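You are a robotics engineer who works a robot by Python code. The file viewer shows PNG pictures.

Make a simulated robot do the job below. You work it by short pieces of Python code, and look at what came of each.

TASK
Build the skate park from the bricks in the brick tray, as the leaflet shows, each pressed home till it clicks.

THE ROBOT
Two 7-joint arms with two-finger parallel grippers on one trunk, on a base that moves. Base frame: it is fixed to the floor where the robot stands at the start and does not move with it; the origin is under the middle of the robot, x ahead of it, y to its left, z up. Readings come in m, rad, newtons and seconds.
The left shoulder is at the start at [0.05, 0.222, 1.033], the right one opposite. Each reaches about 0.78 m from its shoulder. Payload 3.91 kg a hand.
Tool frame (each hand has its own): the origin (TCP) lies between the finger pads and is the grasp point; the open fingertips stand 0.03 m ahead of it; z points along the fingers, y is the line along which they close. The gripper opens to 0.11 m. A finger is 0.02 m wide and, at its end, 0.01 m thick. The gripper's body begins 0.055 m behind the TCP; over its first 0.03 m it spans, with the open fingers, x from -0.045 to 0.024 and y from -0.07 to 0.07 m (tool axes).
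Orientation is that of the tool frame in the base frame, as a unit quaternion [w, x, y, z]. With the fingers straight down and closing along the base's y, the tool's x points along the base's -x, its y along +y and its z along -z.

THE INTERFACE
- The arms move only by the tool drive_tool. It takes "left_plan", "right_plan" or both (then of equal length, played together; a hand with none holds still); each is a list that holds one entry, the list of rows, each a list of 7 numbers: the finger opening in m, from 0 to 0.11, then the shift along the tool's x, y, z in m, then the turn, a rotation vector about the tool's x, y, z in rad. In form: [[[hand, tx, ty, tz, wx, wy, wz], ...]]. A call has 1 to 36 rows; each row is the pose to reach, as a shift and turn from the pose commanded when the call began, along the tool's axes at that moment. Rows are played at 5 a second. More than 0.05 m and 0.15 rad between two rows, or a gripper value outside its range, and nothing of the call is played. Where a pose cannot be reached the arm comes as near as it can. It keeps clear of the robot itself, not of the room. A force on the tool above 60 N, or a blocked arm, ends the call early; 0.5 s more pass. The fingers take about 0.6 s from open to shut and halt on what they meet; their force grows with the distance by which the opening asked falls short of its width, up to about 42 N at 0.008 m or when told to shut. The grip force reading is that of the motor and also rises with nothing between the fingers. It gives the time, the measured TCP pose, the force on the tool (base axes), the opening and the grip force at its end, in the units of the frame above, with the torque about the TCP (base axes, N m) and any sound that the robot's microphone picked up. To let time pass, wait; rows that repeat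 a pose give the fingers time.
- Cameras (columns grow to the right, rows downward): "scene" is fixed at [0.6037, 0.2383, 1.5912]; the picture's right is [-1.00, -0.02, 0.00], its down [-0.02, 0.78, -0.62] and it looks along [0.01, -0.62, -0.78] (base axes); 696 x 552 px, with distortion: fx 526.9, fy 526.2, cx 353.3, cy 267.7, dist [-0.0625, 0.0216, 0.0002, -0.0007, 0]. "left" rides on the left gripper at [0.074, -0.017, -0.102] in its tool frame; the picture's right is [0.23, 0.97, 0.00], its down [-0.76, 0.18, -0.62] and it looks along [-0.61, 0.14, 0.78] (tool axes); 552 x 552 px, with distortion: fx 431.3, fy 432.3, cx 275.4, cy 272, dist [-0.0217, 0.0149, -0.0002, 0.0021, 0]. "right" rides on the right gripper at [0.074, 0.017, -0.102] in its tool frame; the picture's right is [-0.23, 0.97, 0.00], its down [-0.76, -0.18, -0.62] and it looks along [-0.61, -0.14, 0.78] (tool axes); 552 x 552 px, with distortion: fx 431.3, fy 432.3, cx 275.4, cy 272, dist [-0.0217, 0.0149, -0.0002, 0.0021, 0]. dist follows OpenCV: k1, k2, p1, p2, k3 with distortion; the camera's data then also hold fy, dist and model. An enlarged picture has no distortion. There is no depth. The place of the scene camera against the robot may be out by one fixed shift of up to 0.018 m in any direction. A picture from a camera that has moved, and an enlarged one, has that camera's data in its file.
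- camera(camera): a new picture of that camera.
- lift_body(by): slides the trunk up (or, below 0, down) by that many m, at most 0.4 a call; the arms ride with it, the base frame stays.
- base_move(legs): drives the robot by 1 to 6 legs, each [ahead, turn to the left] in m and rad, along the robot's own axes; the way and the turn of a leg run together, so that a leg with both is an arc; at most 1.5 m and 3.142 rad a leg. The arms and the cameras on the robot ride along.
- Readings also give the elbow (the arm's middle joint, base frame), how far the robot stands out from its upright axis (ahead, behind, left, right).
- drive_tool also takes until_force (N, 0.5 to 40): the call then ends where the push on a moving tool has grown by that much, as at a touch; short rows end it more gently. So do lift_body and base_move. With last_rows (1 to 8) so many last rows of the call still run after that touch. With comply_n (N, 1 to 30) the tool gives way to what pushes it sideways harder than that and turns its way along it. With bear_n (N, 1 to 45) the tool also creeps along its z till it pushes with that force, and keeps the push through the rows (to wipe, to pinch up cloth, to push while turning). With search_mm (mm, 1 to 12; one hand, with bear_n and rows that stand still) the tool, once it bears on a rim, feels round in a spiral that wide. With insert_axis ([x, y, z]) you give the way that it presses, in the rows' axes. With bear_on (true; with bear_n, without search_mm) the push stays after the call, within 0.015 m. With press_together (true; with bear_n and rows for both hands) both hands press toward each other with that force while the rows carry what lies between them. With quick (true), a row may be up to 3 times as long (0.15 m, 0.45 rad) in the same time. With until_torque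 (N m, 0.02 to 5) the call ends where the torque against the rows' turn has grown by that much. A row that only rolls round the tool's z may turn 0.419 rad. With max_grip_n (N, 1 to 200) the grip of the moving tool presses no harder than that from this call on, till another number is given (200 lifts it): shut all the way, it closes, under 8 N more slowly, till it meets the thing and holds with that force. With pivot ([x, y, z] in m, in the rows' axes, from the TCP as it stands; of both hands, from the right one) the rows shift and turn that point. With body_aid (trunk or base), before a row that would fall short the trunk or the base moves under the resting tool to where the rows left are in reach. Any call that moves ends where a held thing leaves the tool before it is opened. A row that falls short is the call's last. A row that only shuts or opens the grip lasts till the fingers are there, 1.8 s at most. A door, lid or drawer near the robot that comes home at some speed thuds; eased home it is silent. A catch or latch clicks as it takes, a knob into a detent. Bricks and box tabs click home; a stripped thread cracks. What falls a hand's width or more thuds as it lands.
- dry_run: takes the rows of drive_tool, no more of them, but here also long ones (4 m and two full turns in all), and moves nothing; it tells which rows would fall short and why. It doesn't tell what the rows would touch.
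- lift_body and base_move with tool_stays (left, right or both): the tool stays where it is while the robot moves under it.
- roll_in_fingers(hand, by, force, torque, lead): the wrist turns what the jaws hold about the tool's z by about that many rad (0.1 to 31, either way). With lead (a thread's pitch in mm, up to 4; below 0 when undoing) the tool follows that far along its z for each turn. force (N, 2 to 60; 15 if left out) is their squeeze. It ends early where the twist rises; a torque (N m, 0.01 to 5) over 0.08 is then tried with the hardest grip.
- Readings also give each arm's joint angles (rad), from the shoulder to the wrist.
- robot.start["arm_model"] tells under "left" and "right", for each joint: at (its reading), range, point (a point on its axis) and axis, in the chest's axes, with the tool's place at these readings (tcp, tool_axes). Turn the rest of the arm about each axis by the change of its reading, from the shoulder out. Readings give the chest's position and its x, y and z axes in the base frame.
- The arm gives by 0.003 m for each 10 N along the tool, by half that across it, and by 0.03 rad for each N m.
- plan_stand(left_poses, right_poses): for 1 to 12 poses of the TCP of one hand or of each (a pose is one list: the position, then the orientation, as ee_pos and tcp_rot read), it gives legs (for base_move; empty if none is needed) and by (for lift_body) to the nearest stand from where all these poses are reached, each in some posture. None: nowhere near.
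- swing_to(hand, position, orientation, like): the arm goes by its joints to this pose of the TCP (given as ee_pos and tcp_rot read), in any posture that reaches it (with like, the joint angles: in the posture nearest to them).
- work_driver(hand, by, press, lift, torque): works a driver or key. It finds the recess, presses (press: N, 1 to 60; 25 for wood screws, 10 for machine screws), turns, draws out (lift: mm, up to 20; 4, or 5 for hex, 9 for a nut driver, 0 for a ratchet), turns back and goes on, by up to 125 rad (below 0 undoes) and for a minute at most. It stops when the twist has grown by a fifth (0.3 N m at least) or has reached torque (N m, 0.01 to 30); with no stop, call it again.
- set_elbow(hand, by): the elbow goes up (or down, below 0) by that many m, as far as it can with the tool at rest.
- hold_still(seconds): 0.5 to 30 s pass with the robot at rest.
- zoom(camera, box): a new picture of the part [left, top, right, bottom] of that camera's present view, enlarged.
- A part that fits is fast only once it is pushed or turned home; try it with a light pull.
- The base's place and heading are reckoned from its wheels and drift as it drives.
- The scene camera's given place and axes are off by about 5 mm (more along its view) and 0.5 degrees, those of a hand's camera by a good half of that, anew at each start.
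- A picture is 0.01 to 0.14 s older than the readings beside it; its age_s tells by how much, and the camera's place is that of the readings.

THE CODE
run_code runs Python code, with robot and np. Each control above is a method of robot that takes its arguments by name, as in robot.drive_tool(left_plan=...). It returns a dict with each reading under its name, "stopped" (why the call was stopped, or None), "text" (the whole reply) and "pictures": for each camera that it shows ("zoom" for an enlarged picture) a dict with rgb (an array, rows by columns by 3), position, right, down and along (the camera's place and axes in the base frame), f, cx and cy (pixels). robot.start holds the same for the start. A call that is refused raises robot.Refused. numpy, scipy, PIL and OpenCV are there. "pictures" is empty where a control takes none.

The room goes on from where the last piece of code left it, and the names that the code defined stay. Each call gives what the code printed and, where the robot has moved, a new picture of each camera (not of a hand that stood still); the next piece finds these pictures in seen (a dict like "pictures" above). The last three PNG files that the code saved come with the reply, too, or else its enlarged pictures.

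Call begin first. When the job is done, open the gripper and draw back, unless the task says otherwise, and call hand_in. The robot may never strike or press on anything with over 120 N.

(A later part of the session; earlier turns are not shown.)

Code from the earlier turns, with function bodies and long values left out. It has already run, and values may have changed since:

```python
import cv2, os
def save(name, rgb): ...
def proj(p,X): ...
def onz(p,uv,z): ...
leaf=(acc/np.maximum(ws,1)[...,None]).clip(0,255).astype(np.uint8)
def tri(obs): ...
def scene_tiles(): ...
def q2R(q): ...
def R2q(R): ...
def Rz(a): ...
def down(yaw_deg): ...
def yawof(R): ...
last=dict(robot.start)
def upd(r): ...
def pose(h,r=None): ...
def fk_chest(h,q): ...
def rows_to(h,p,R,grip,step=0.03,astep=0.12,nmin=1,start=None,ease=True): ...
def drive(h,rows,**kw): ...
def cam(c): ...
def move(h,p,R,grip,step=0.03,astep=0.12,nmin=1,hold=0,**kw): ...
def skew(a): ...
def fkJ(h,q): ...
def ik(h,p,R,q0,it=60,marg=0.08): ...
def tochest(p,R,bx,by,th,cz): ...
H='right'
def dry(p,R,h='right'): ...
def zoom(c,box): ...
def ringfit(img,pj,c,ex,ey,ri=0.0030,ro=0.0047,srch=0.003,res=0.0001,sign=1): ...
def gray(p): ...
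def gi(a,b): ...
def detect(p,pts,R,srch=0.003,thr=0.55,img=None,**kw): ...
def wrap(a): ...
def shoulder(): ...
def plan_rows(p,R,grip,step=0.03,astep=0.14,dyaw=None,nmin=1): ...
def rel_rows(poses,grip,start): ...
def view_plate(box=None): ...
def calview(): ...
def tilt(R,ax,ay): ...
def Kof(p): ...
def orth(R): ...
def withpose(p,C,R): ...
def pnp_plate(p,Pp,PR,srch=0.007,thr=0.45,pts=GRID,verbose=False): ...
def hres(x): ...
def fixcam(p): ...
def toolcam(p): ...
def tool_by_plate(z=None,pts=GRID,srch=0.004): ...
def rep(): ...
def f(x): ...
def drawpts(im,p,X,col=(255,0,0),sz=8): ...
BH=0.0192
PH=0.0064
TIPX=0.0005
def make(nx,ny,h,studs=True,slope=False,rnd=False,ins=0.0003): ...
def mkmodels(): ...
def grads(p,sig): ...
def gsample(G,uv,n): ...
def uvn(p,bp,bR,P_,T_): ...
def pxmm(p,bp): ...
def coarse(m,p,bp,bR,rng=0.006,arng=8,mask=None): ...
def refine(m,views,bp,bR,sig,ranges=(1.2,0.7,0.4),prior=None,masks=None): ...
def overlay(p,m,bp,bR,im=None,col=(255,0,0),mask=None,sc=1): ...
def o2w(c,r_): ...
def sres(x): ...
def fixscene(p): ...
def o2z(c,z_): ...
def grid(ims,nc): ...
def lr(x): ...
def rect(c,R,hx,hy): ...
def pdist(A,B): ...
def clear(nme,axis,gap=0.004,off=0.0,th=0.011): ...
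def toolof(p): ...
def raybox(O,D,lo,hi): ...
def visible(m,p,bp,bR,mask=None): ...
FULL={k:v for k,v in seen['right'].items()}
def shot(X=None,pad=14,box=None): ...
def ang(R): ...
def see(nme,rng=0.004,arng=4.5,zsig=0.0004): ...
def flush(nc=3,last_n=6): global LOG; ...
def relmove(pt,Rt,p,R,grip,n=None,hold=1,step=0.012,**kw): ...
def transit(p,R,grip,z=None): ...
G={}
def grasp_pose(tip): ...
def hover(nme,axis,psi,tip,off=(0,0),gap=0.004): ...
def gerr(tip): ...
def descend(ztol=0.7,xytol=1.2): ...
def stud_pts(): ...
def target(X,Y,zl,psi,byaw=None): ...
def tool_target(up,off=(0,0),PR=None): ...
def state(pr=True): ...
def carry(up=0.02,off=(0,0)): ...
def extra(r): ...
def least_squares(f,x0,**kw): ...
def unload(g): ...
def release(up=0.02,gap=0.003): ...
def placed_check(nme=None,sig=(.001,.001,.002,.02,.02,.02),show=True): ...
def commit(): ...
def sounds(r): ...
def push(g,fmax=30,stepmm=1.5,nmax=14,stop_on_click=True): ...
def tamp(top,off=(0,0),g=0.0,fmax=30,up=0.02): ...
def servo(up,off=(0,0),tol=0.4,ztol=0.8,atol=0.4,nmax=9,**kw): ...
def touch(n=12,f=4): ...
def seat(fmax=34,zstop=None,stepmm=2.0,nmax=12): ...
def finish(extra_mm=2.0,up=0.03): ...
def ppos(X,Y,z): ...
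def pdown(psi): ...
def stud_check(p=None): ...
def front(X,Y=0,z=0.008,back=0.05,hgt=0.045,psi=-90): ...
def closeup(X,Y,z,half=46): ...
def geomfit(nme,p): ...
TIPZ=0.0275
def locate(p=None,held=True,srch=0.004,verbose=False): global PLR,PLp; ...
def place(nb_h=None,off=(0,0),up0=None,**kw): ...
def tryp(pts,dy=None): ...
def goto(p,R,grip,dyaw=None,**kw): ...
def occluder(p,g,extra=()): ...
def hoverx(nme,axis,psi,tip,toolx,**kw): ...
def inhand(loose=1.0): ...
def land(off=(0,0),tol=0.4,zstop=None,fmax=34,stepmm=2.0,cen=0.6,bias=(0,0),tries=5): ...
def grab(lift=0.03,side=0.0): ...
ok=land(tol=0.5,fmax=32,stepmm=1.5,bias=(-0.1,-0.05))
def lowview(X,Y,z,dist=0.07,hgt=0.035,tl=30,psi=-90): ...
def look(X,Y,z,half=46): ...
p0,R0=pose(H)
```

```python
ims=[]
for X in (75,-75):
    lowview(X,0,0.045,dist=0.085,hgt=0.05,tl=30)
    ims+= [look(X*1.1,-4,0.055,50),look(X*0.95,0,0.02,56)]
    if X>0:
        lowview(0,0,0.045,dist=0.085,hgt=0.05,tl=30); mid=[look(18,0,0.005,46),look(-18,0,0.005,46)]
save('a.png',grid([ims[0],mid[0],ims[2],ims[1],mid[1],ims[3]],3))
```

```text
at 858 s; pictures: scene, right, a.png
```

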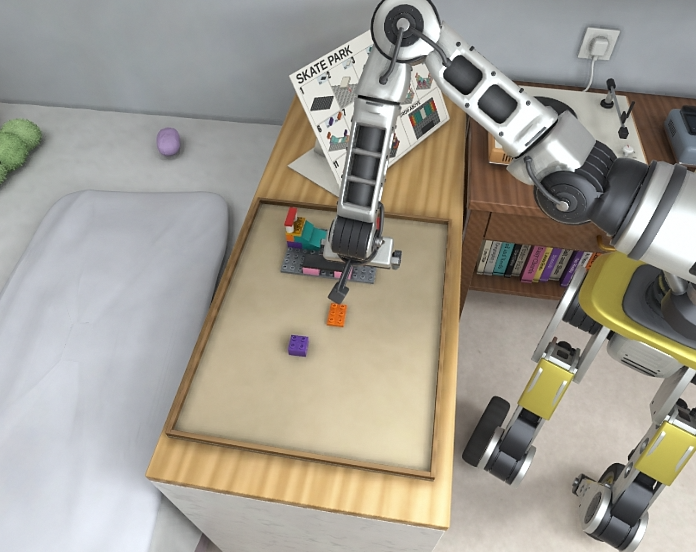

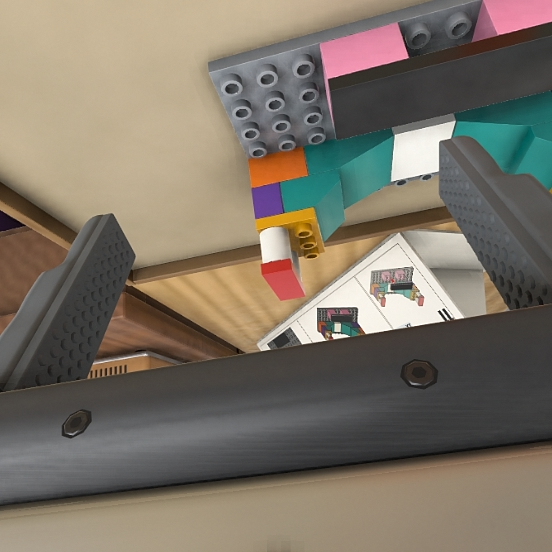

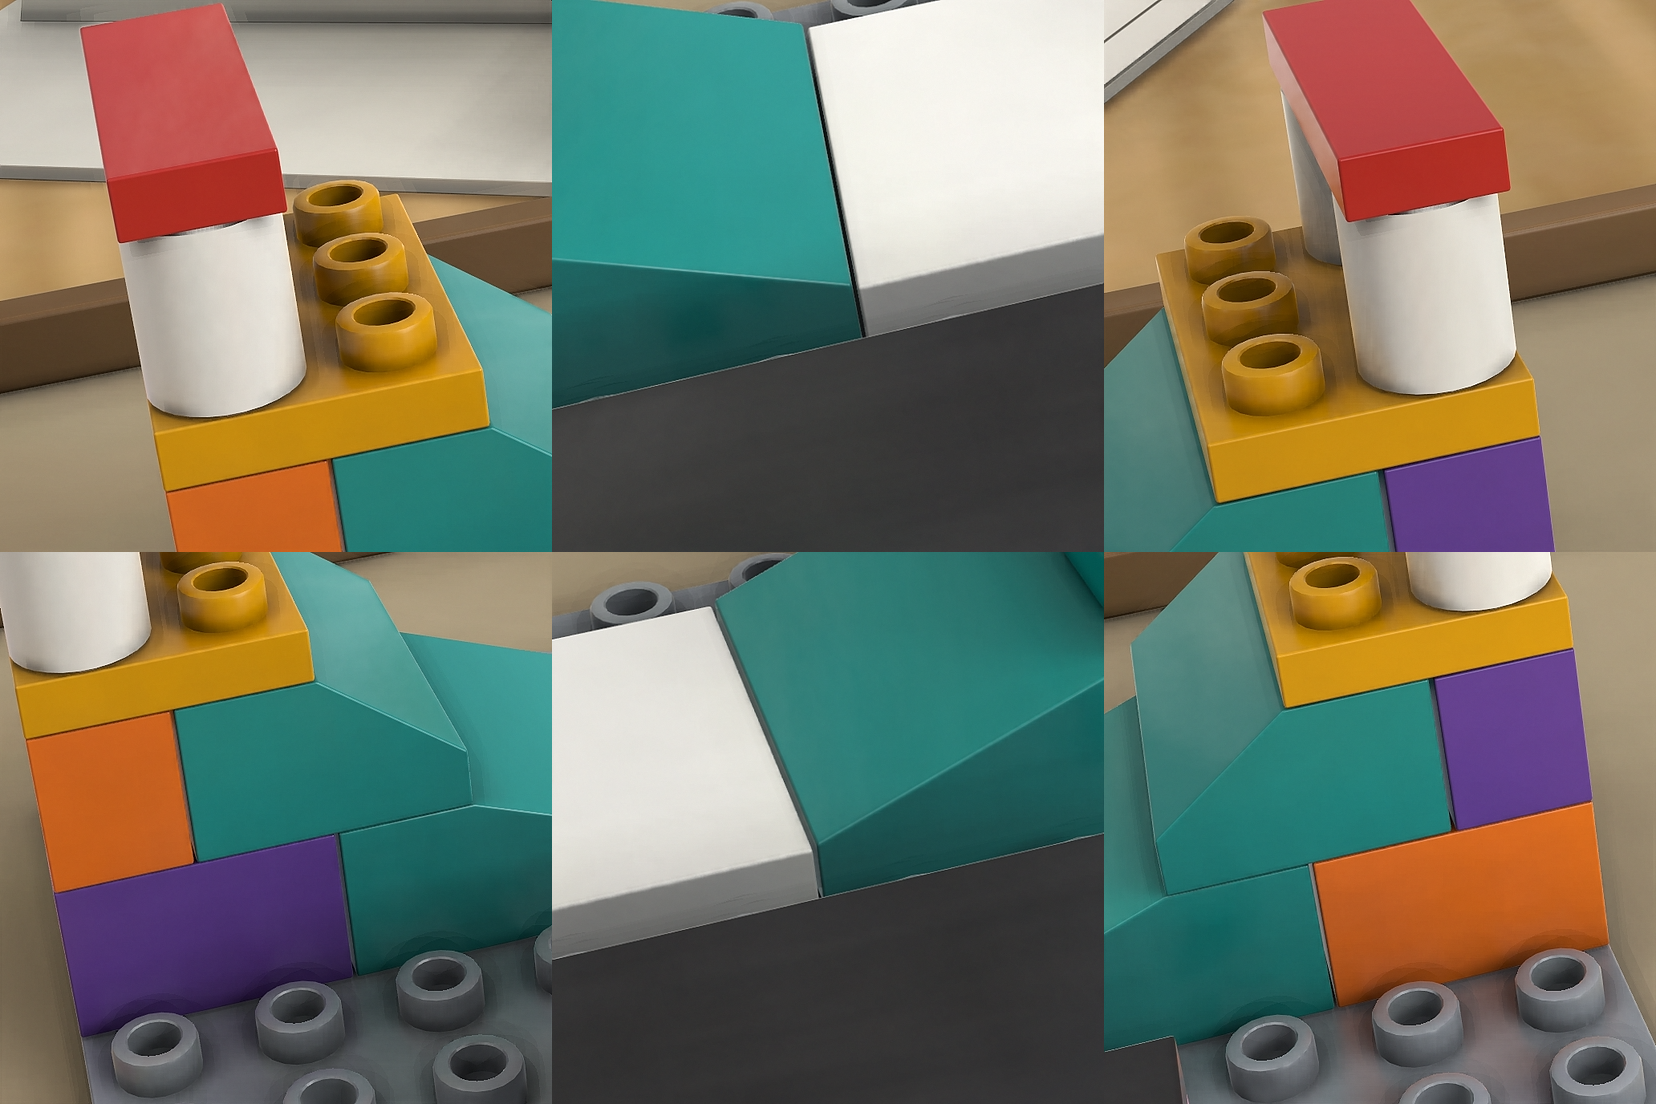

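```python
goto(ppos(0,90,0.135),pdown(-90),0.11)
def repress(X,Y,ztop,f=22):
    goto(ppos(X,Y,0.135),pdown(-90),0.06)
    goto(ppos(X,Y,ztop+0.03+TIPZ),pdown(-90),0.06,dyaw=0,hold=1); locate(held=False,srch=0.005)
    pt,Rt=toolof(G['pic']); R=pdown(-90); drive(H,[[0,0,0,0,0,0,0]]*3)
    relmove(pt,Rt,ppos(X,Y,ztop+0.005)-R@[TIPX,0,TIPZ],R,0.0,step=0.008,hold=1)
    r=drive(H,[[0,0,0,0.001*i,0,0,0] for i in range(1,11)],until_force=4); print(sounds(r))
    push(0.0,f,stepmm=2.0,stop_on_click=False)
    r=drive(H,[[0,0,0,-0.035*t,0,0,0] for t in (0.1,0.25,0.5,0.8,1,1)]); print(sounds(r))
    p0,R0=pose(H); goto([p0[0],p0[1],0.872],R0,0.0,dyaw=0)
repress(32,48,BH+PH); repress(-32,48,BH+PH); repress(0,-24,PH)
```

```text
STOPPED: stopped in row 8 (right hand): the force on the tool changed by as much as was asked; the commanded pose now lies on the row's line, as far along as the tool got
[]
   push 0.7907 [0.7, 1.2, 6.9] [0.09, -0.04, 0.02] []
   push 0.7907 [-1.8, 2.2, 11.7] [0.06, 0.07, 0.04] []
   push 0.7906 [-1.8, 2.8, 12.3] [0.08, 0.05, 0.04] []
   push 0.7906 [-1.4, 0.2, 16.4] [0.03, 0.02, 0.01] []
   push 0.7905 [-1.3, 0.7, 22.7] [0.02, 0.05, 0.04] []
[]
STOPPED: stopped in row 9 (right hand): the force on the tool changed by as much as was asked; the commanded pose now lies on the row's line, as far along as the tool got
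[]
   push 0.7911 [1.1, -0.7, 6.6] [0.0, 0.02, -0.03] []
   push 0.7911 [-0.4, 1.3, 7.6] [0.04, 0.05, 0.02] []
   push 0.791 [-2.3, -0.3, 15.0] [-0.03, 0.05, 0.0] []
   push 0.791 [-2.4, 0.5, 16.9] [0.0, 0.06, 0.02] []
   push 0.7909 [-2.8, -2.5, 22.0] [0.01, 0.11, 0.01] []
   push 0.7909 [-2.7, -0.4, 26.1] [0.02, 0.11, 0.02] []
[]
STOPPED: stopped in row 8 (right hand): the force on the tool changed by as much as was asked; the commanded pose now lies on the row's line, as far along as the tool got
[]
   push 0.7716 [-2.4, 0.3, 4.4] [0.04, 0.06, 0.0] []
   push 0.7715 [-2.1, 1.2, 12.7] [0.04, 0.08, 0.01] []
   push 0.7714 [-3.0, 1.5, 14.2] [0.07, 0.08, -0.02] []
   push 0.7714 [-1.8, 1.6, 18.9] [0.06, 0.07, 0.02] []
   push 0.7713 [-3.9, 1.9, 24.5] [0.1, 0.11, 0.03] []
[]
at 902 s; pictures: scene, right, 1458_zoom.png, 1472_zoom.png, 1488_zoom.png
```

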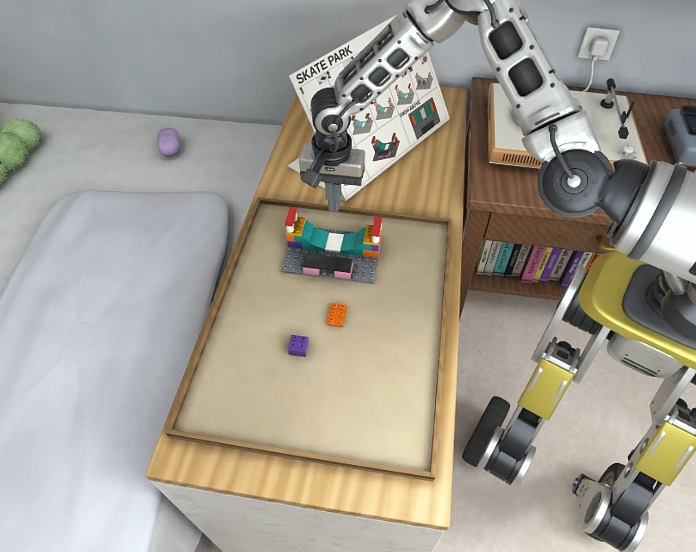

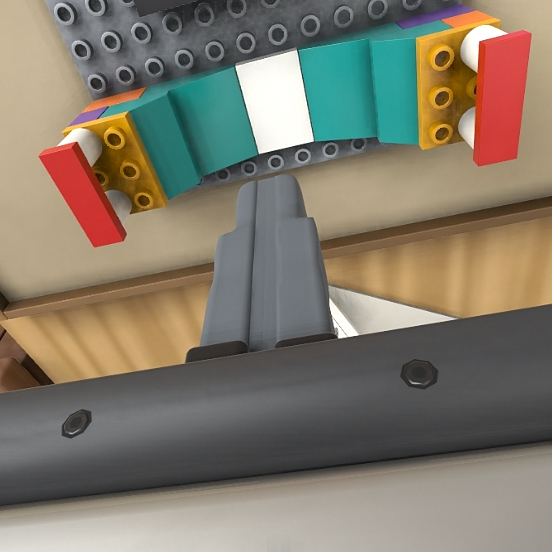

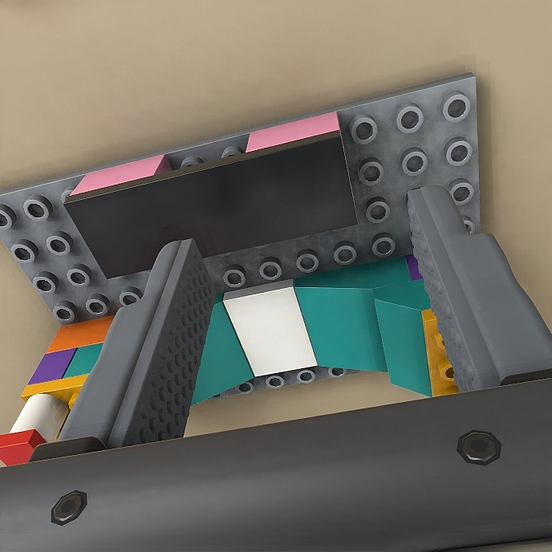

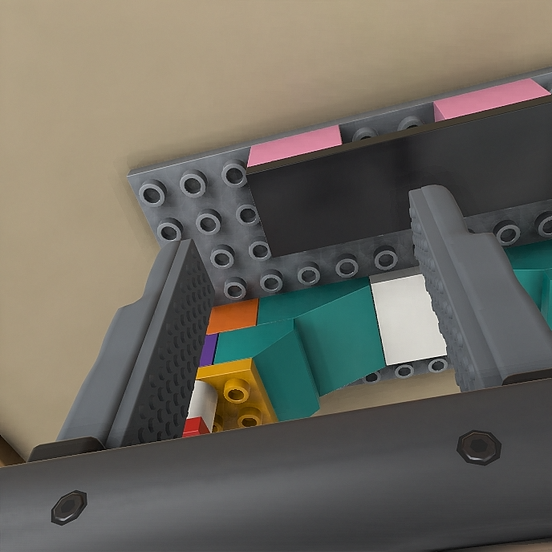

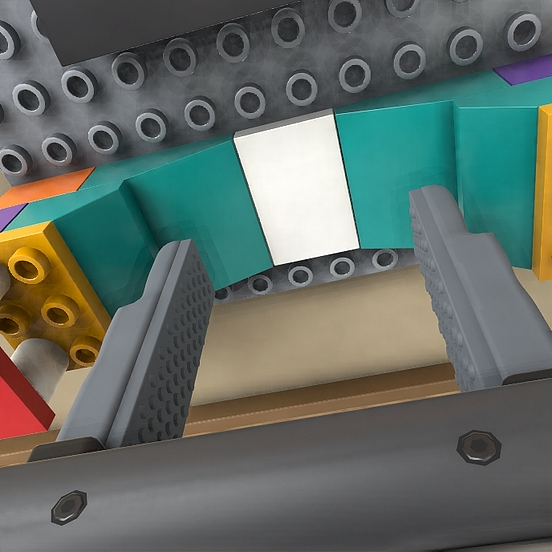

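```python
ims=[]
goto(ppos(0,40,0.14),pdown(-90),0.11)
lowview(88,-24,0.06,dist=0.075,hgt=0.055,tl=28,psi=-40); ims.append(look(88,-24,0.055,62))
goto(ppos(0,40,0.14),pdown(-90),0.11)
lowview(-88,-24,0.06,dist=0.075,hgt=0.055,tl=28,psi=-140); ims.append(look(-88,-24,0.055,62))
goto(ppos(0,40,0.16),pdown(-90),0.11)
r=goto([0.60,-0.15,0.98],down(-30),0.11); print(r['right_ee_pos'],r['right_grip_width'],r['left_grip_width'])
upd(robot.hold_still(seconds=2))
z=robot.zoom(camera='scene',box=[268,196,396,296])['pictures']['zoom']['rgb']
save('a.png',grid(ims,2)); save('b.png',np.hstack([z,cv2.resize(leaf[895:1265,400:1060],(979,549))[:z.shape[0]]]))
```

```text
[0.6024, -0.1505, 0.9784] 0.1099 0.1101
at 919 s; pictures: scene, right, a.png, b.png
```

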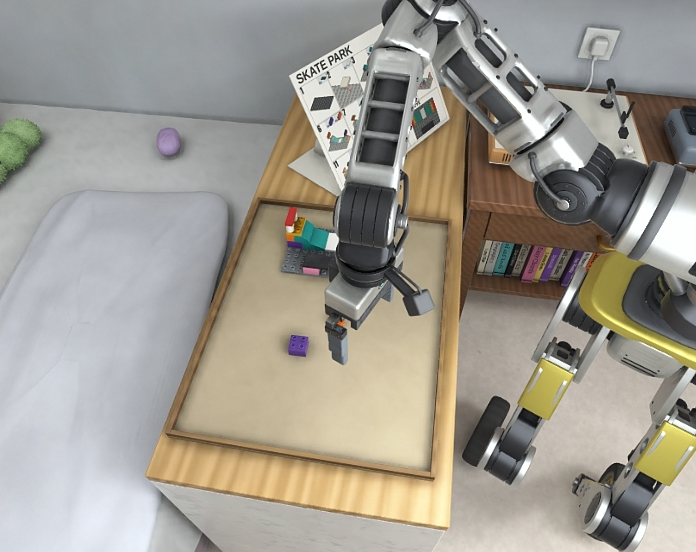

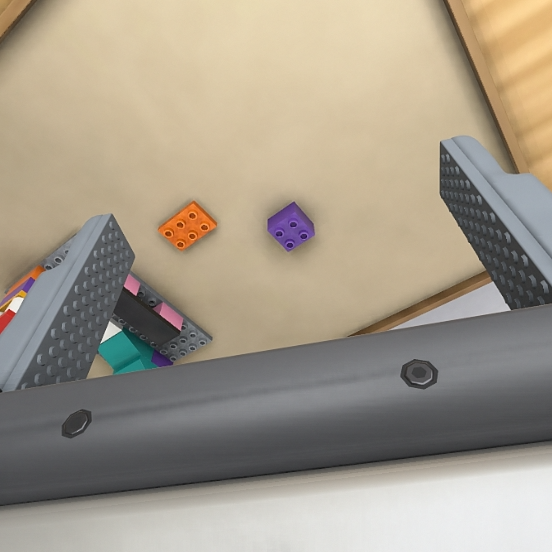

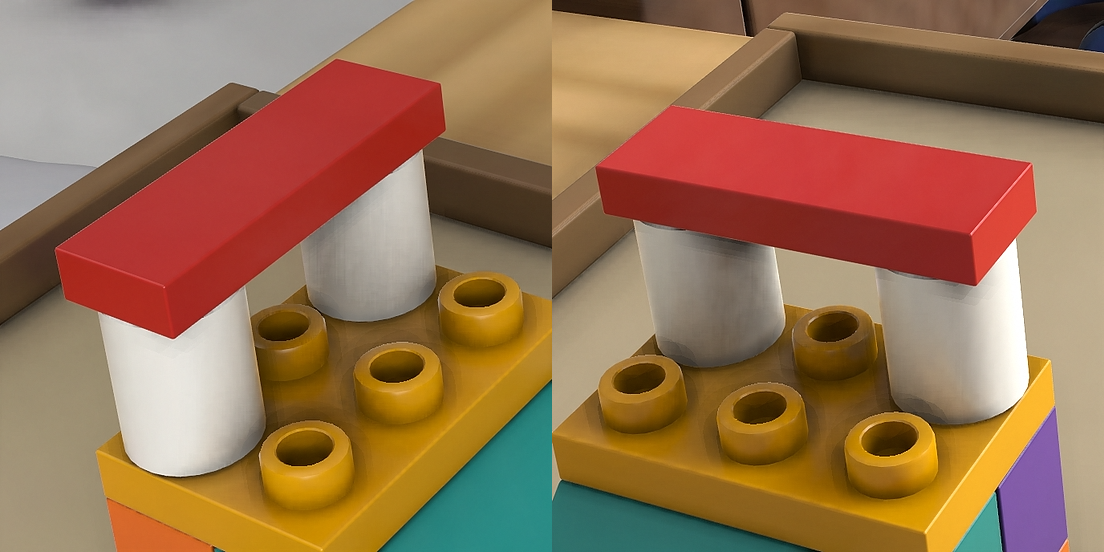

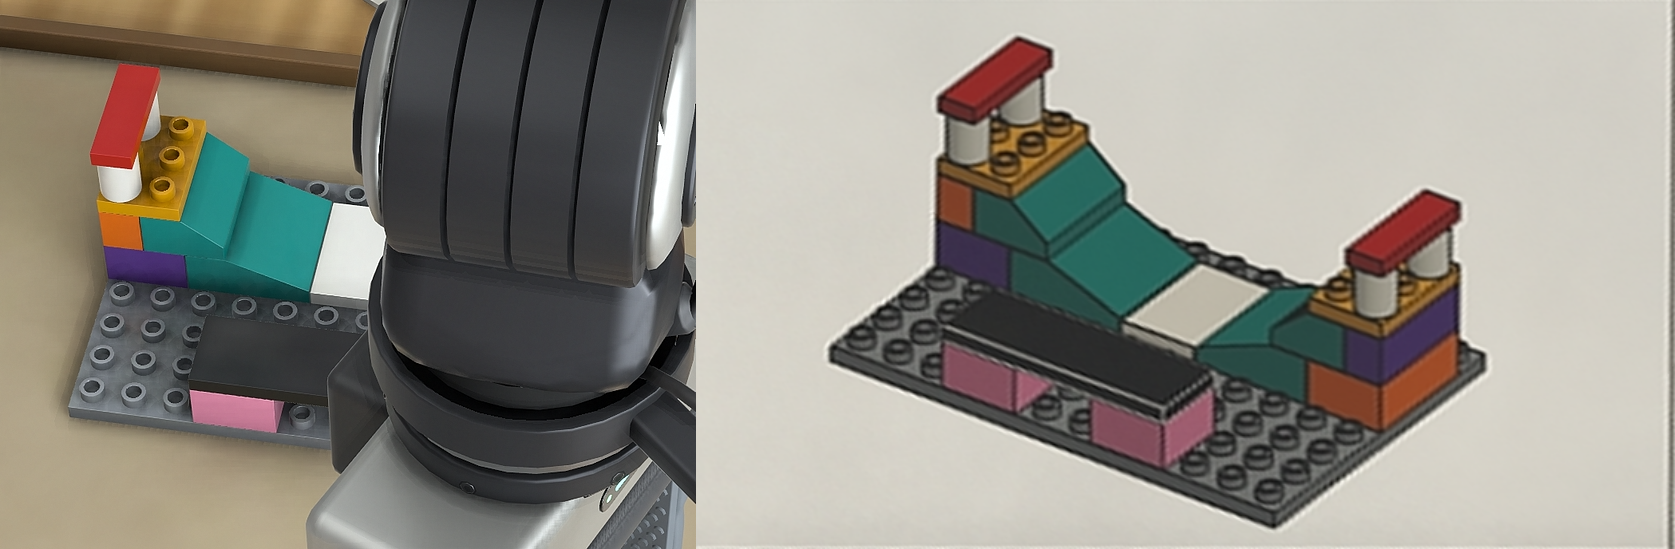

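```python
r=goto([0.46,-0.04,1.0],down(20),0.11); print(r['right_ee_pos'],r['right_elbow'],sounds(r))
upd(robot.hold_still(seconds=2))
z=robot.zoom(camera='scene',box=[268,196,396,296])['pictures']['zoom']['rgb']
save('b.png',np.hstack([z,cv2.resize(leaf[895:1265,400:1060],(979,549))[:z.shape[0]]]))
```

```text
[0.4599, -0.0409, 0.9991] [0.5572, -0.2913, 1.2925] []
at 923 s; pictures: scene, right, b.png
```

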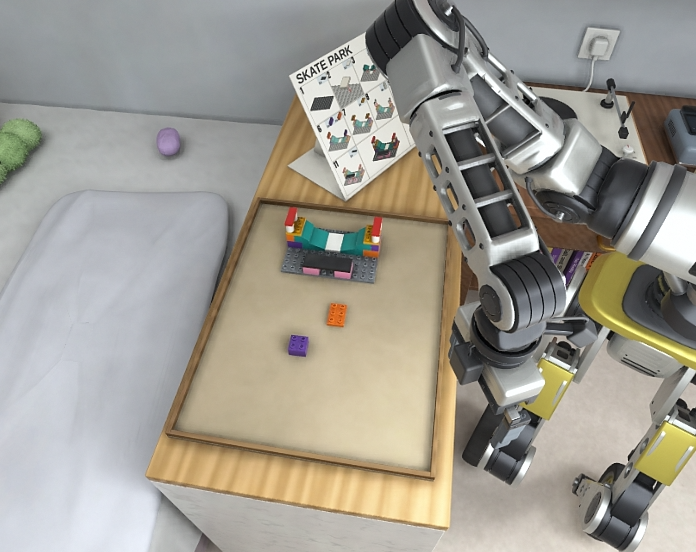

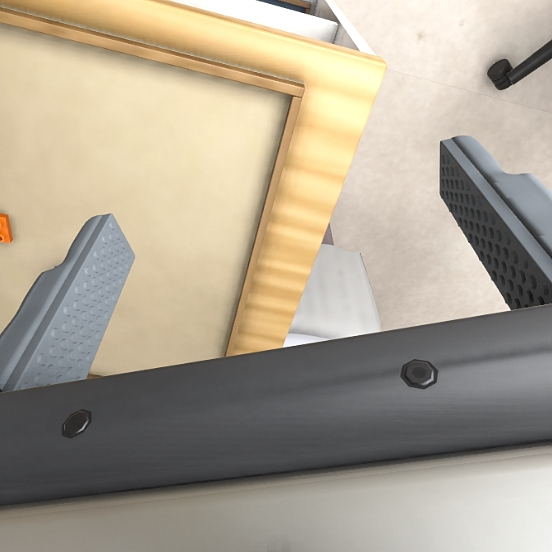

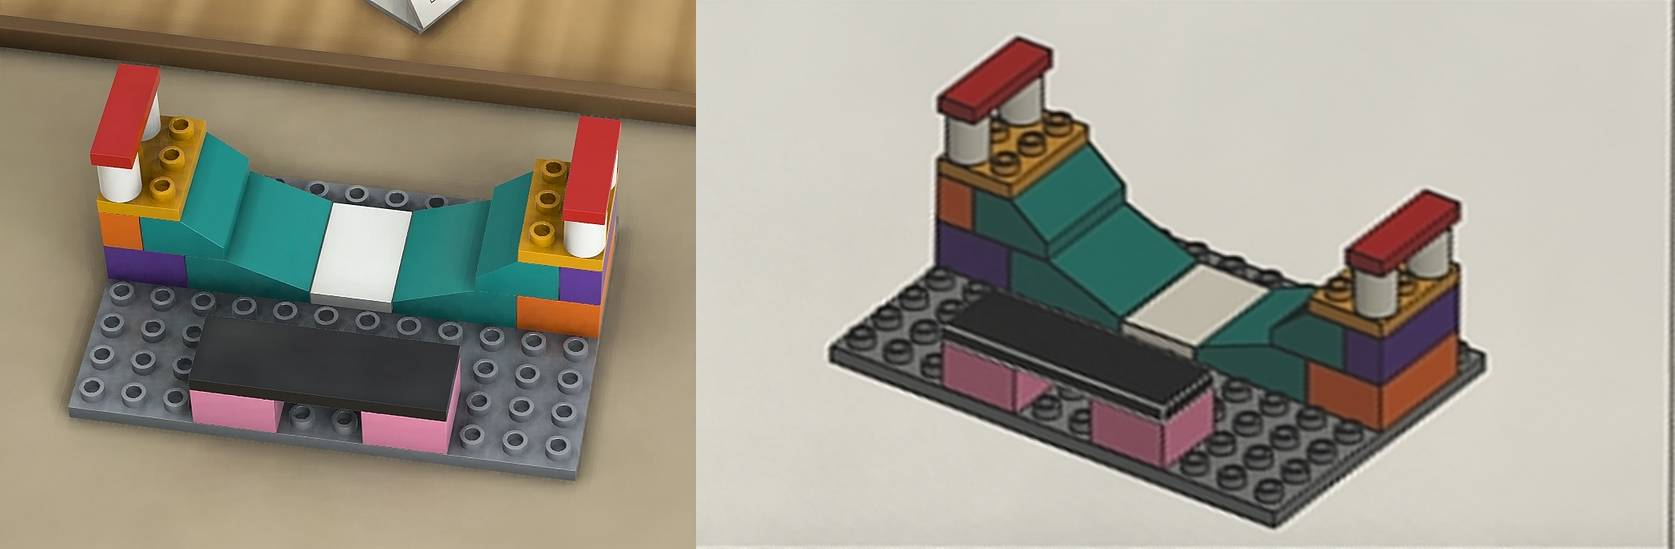

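Request:
hand_in()

```text
Handed in.
```

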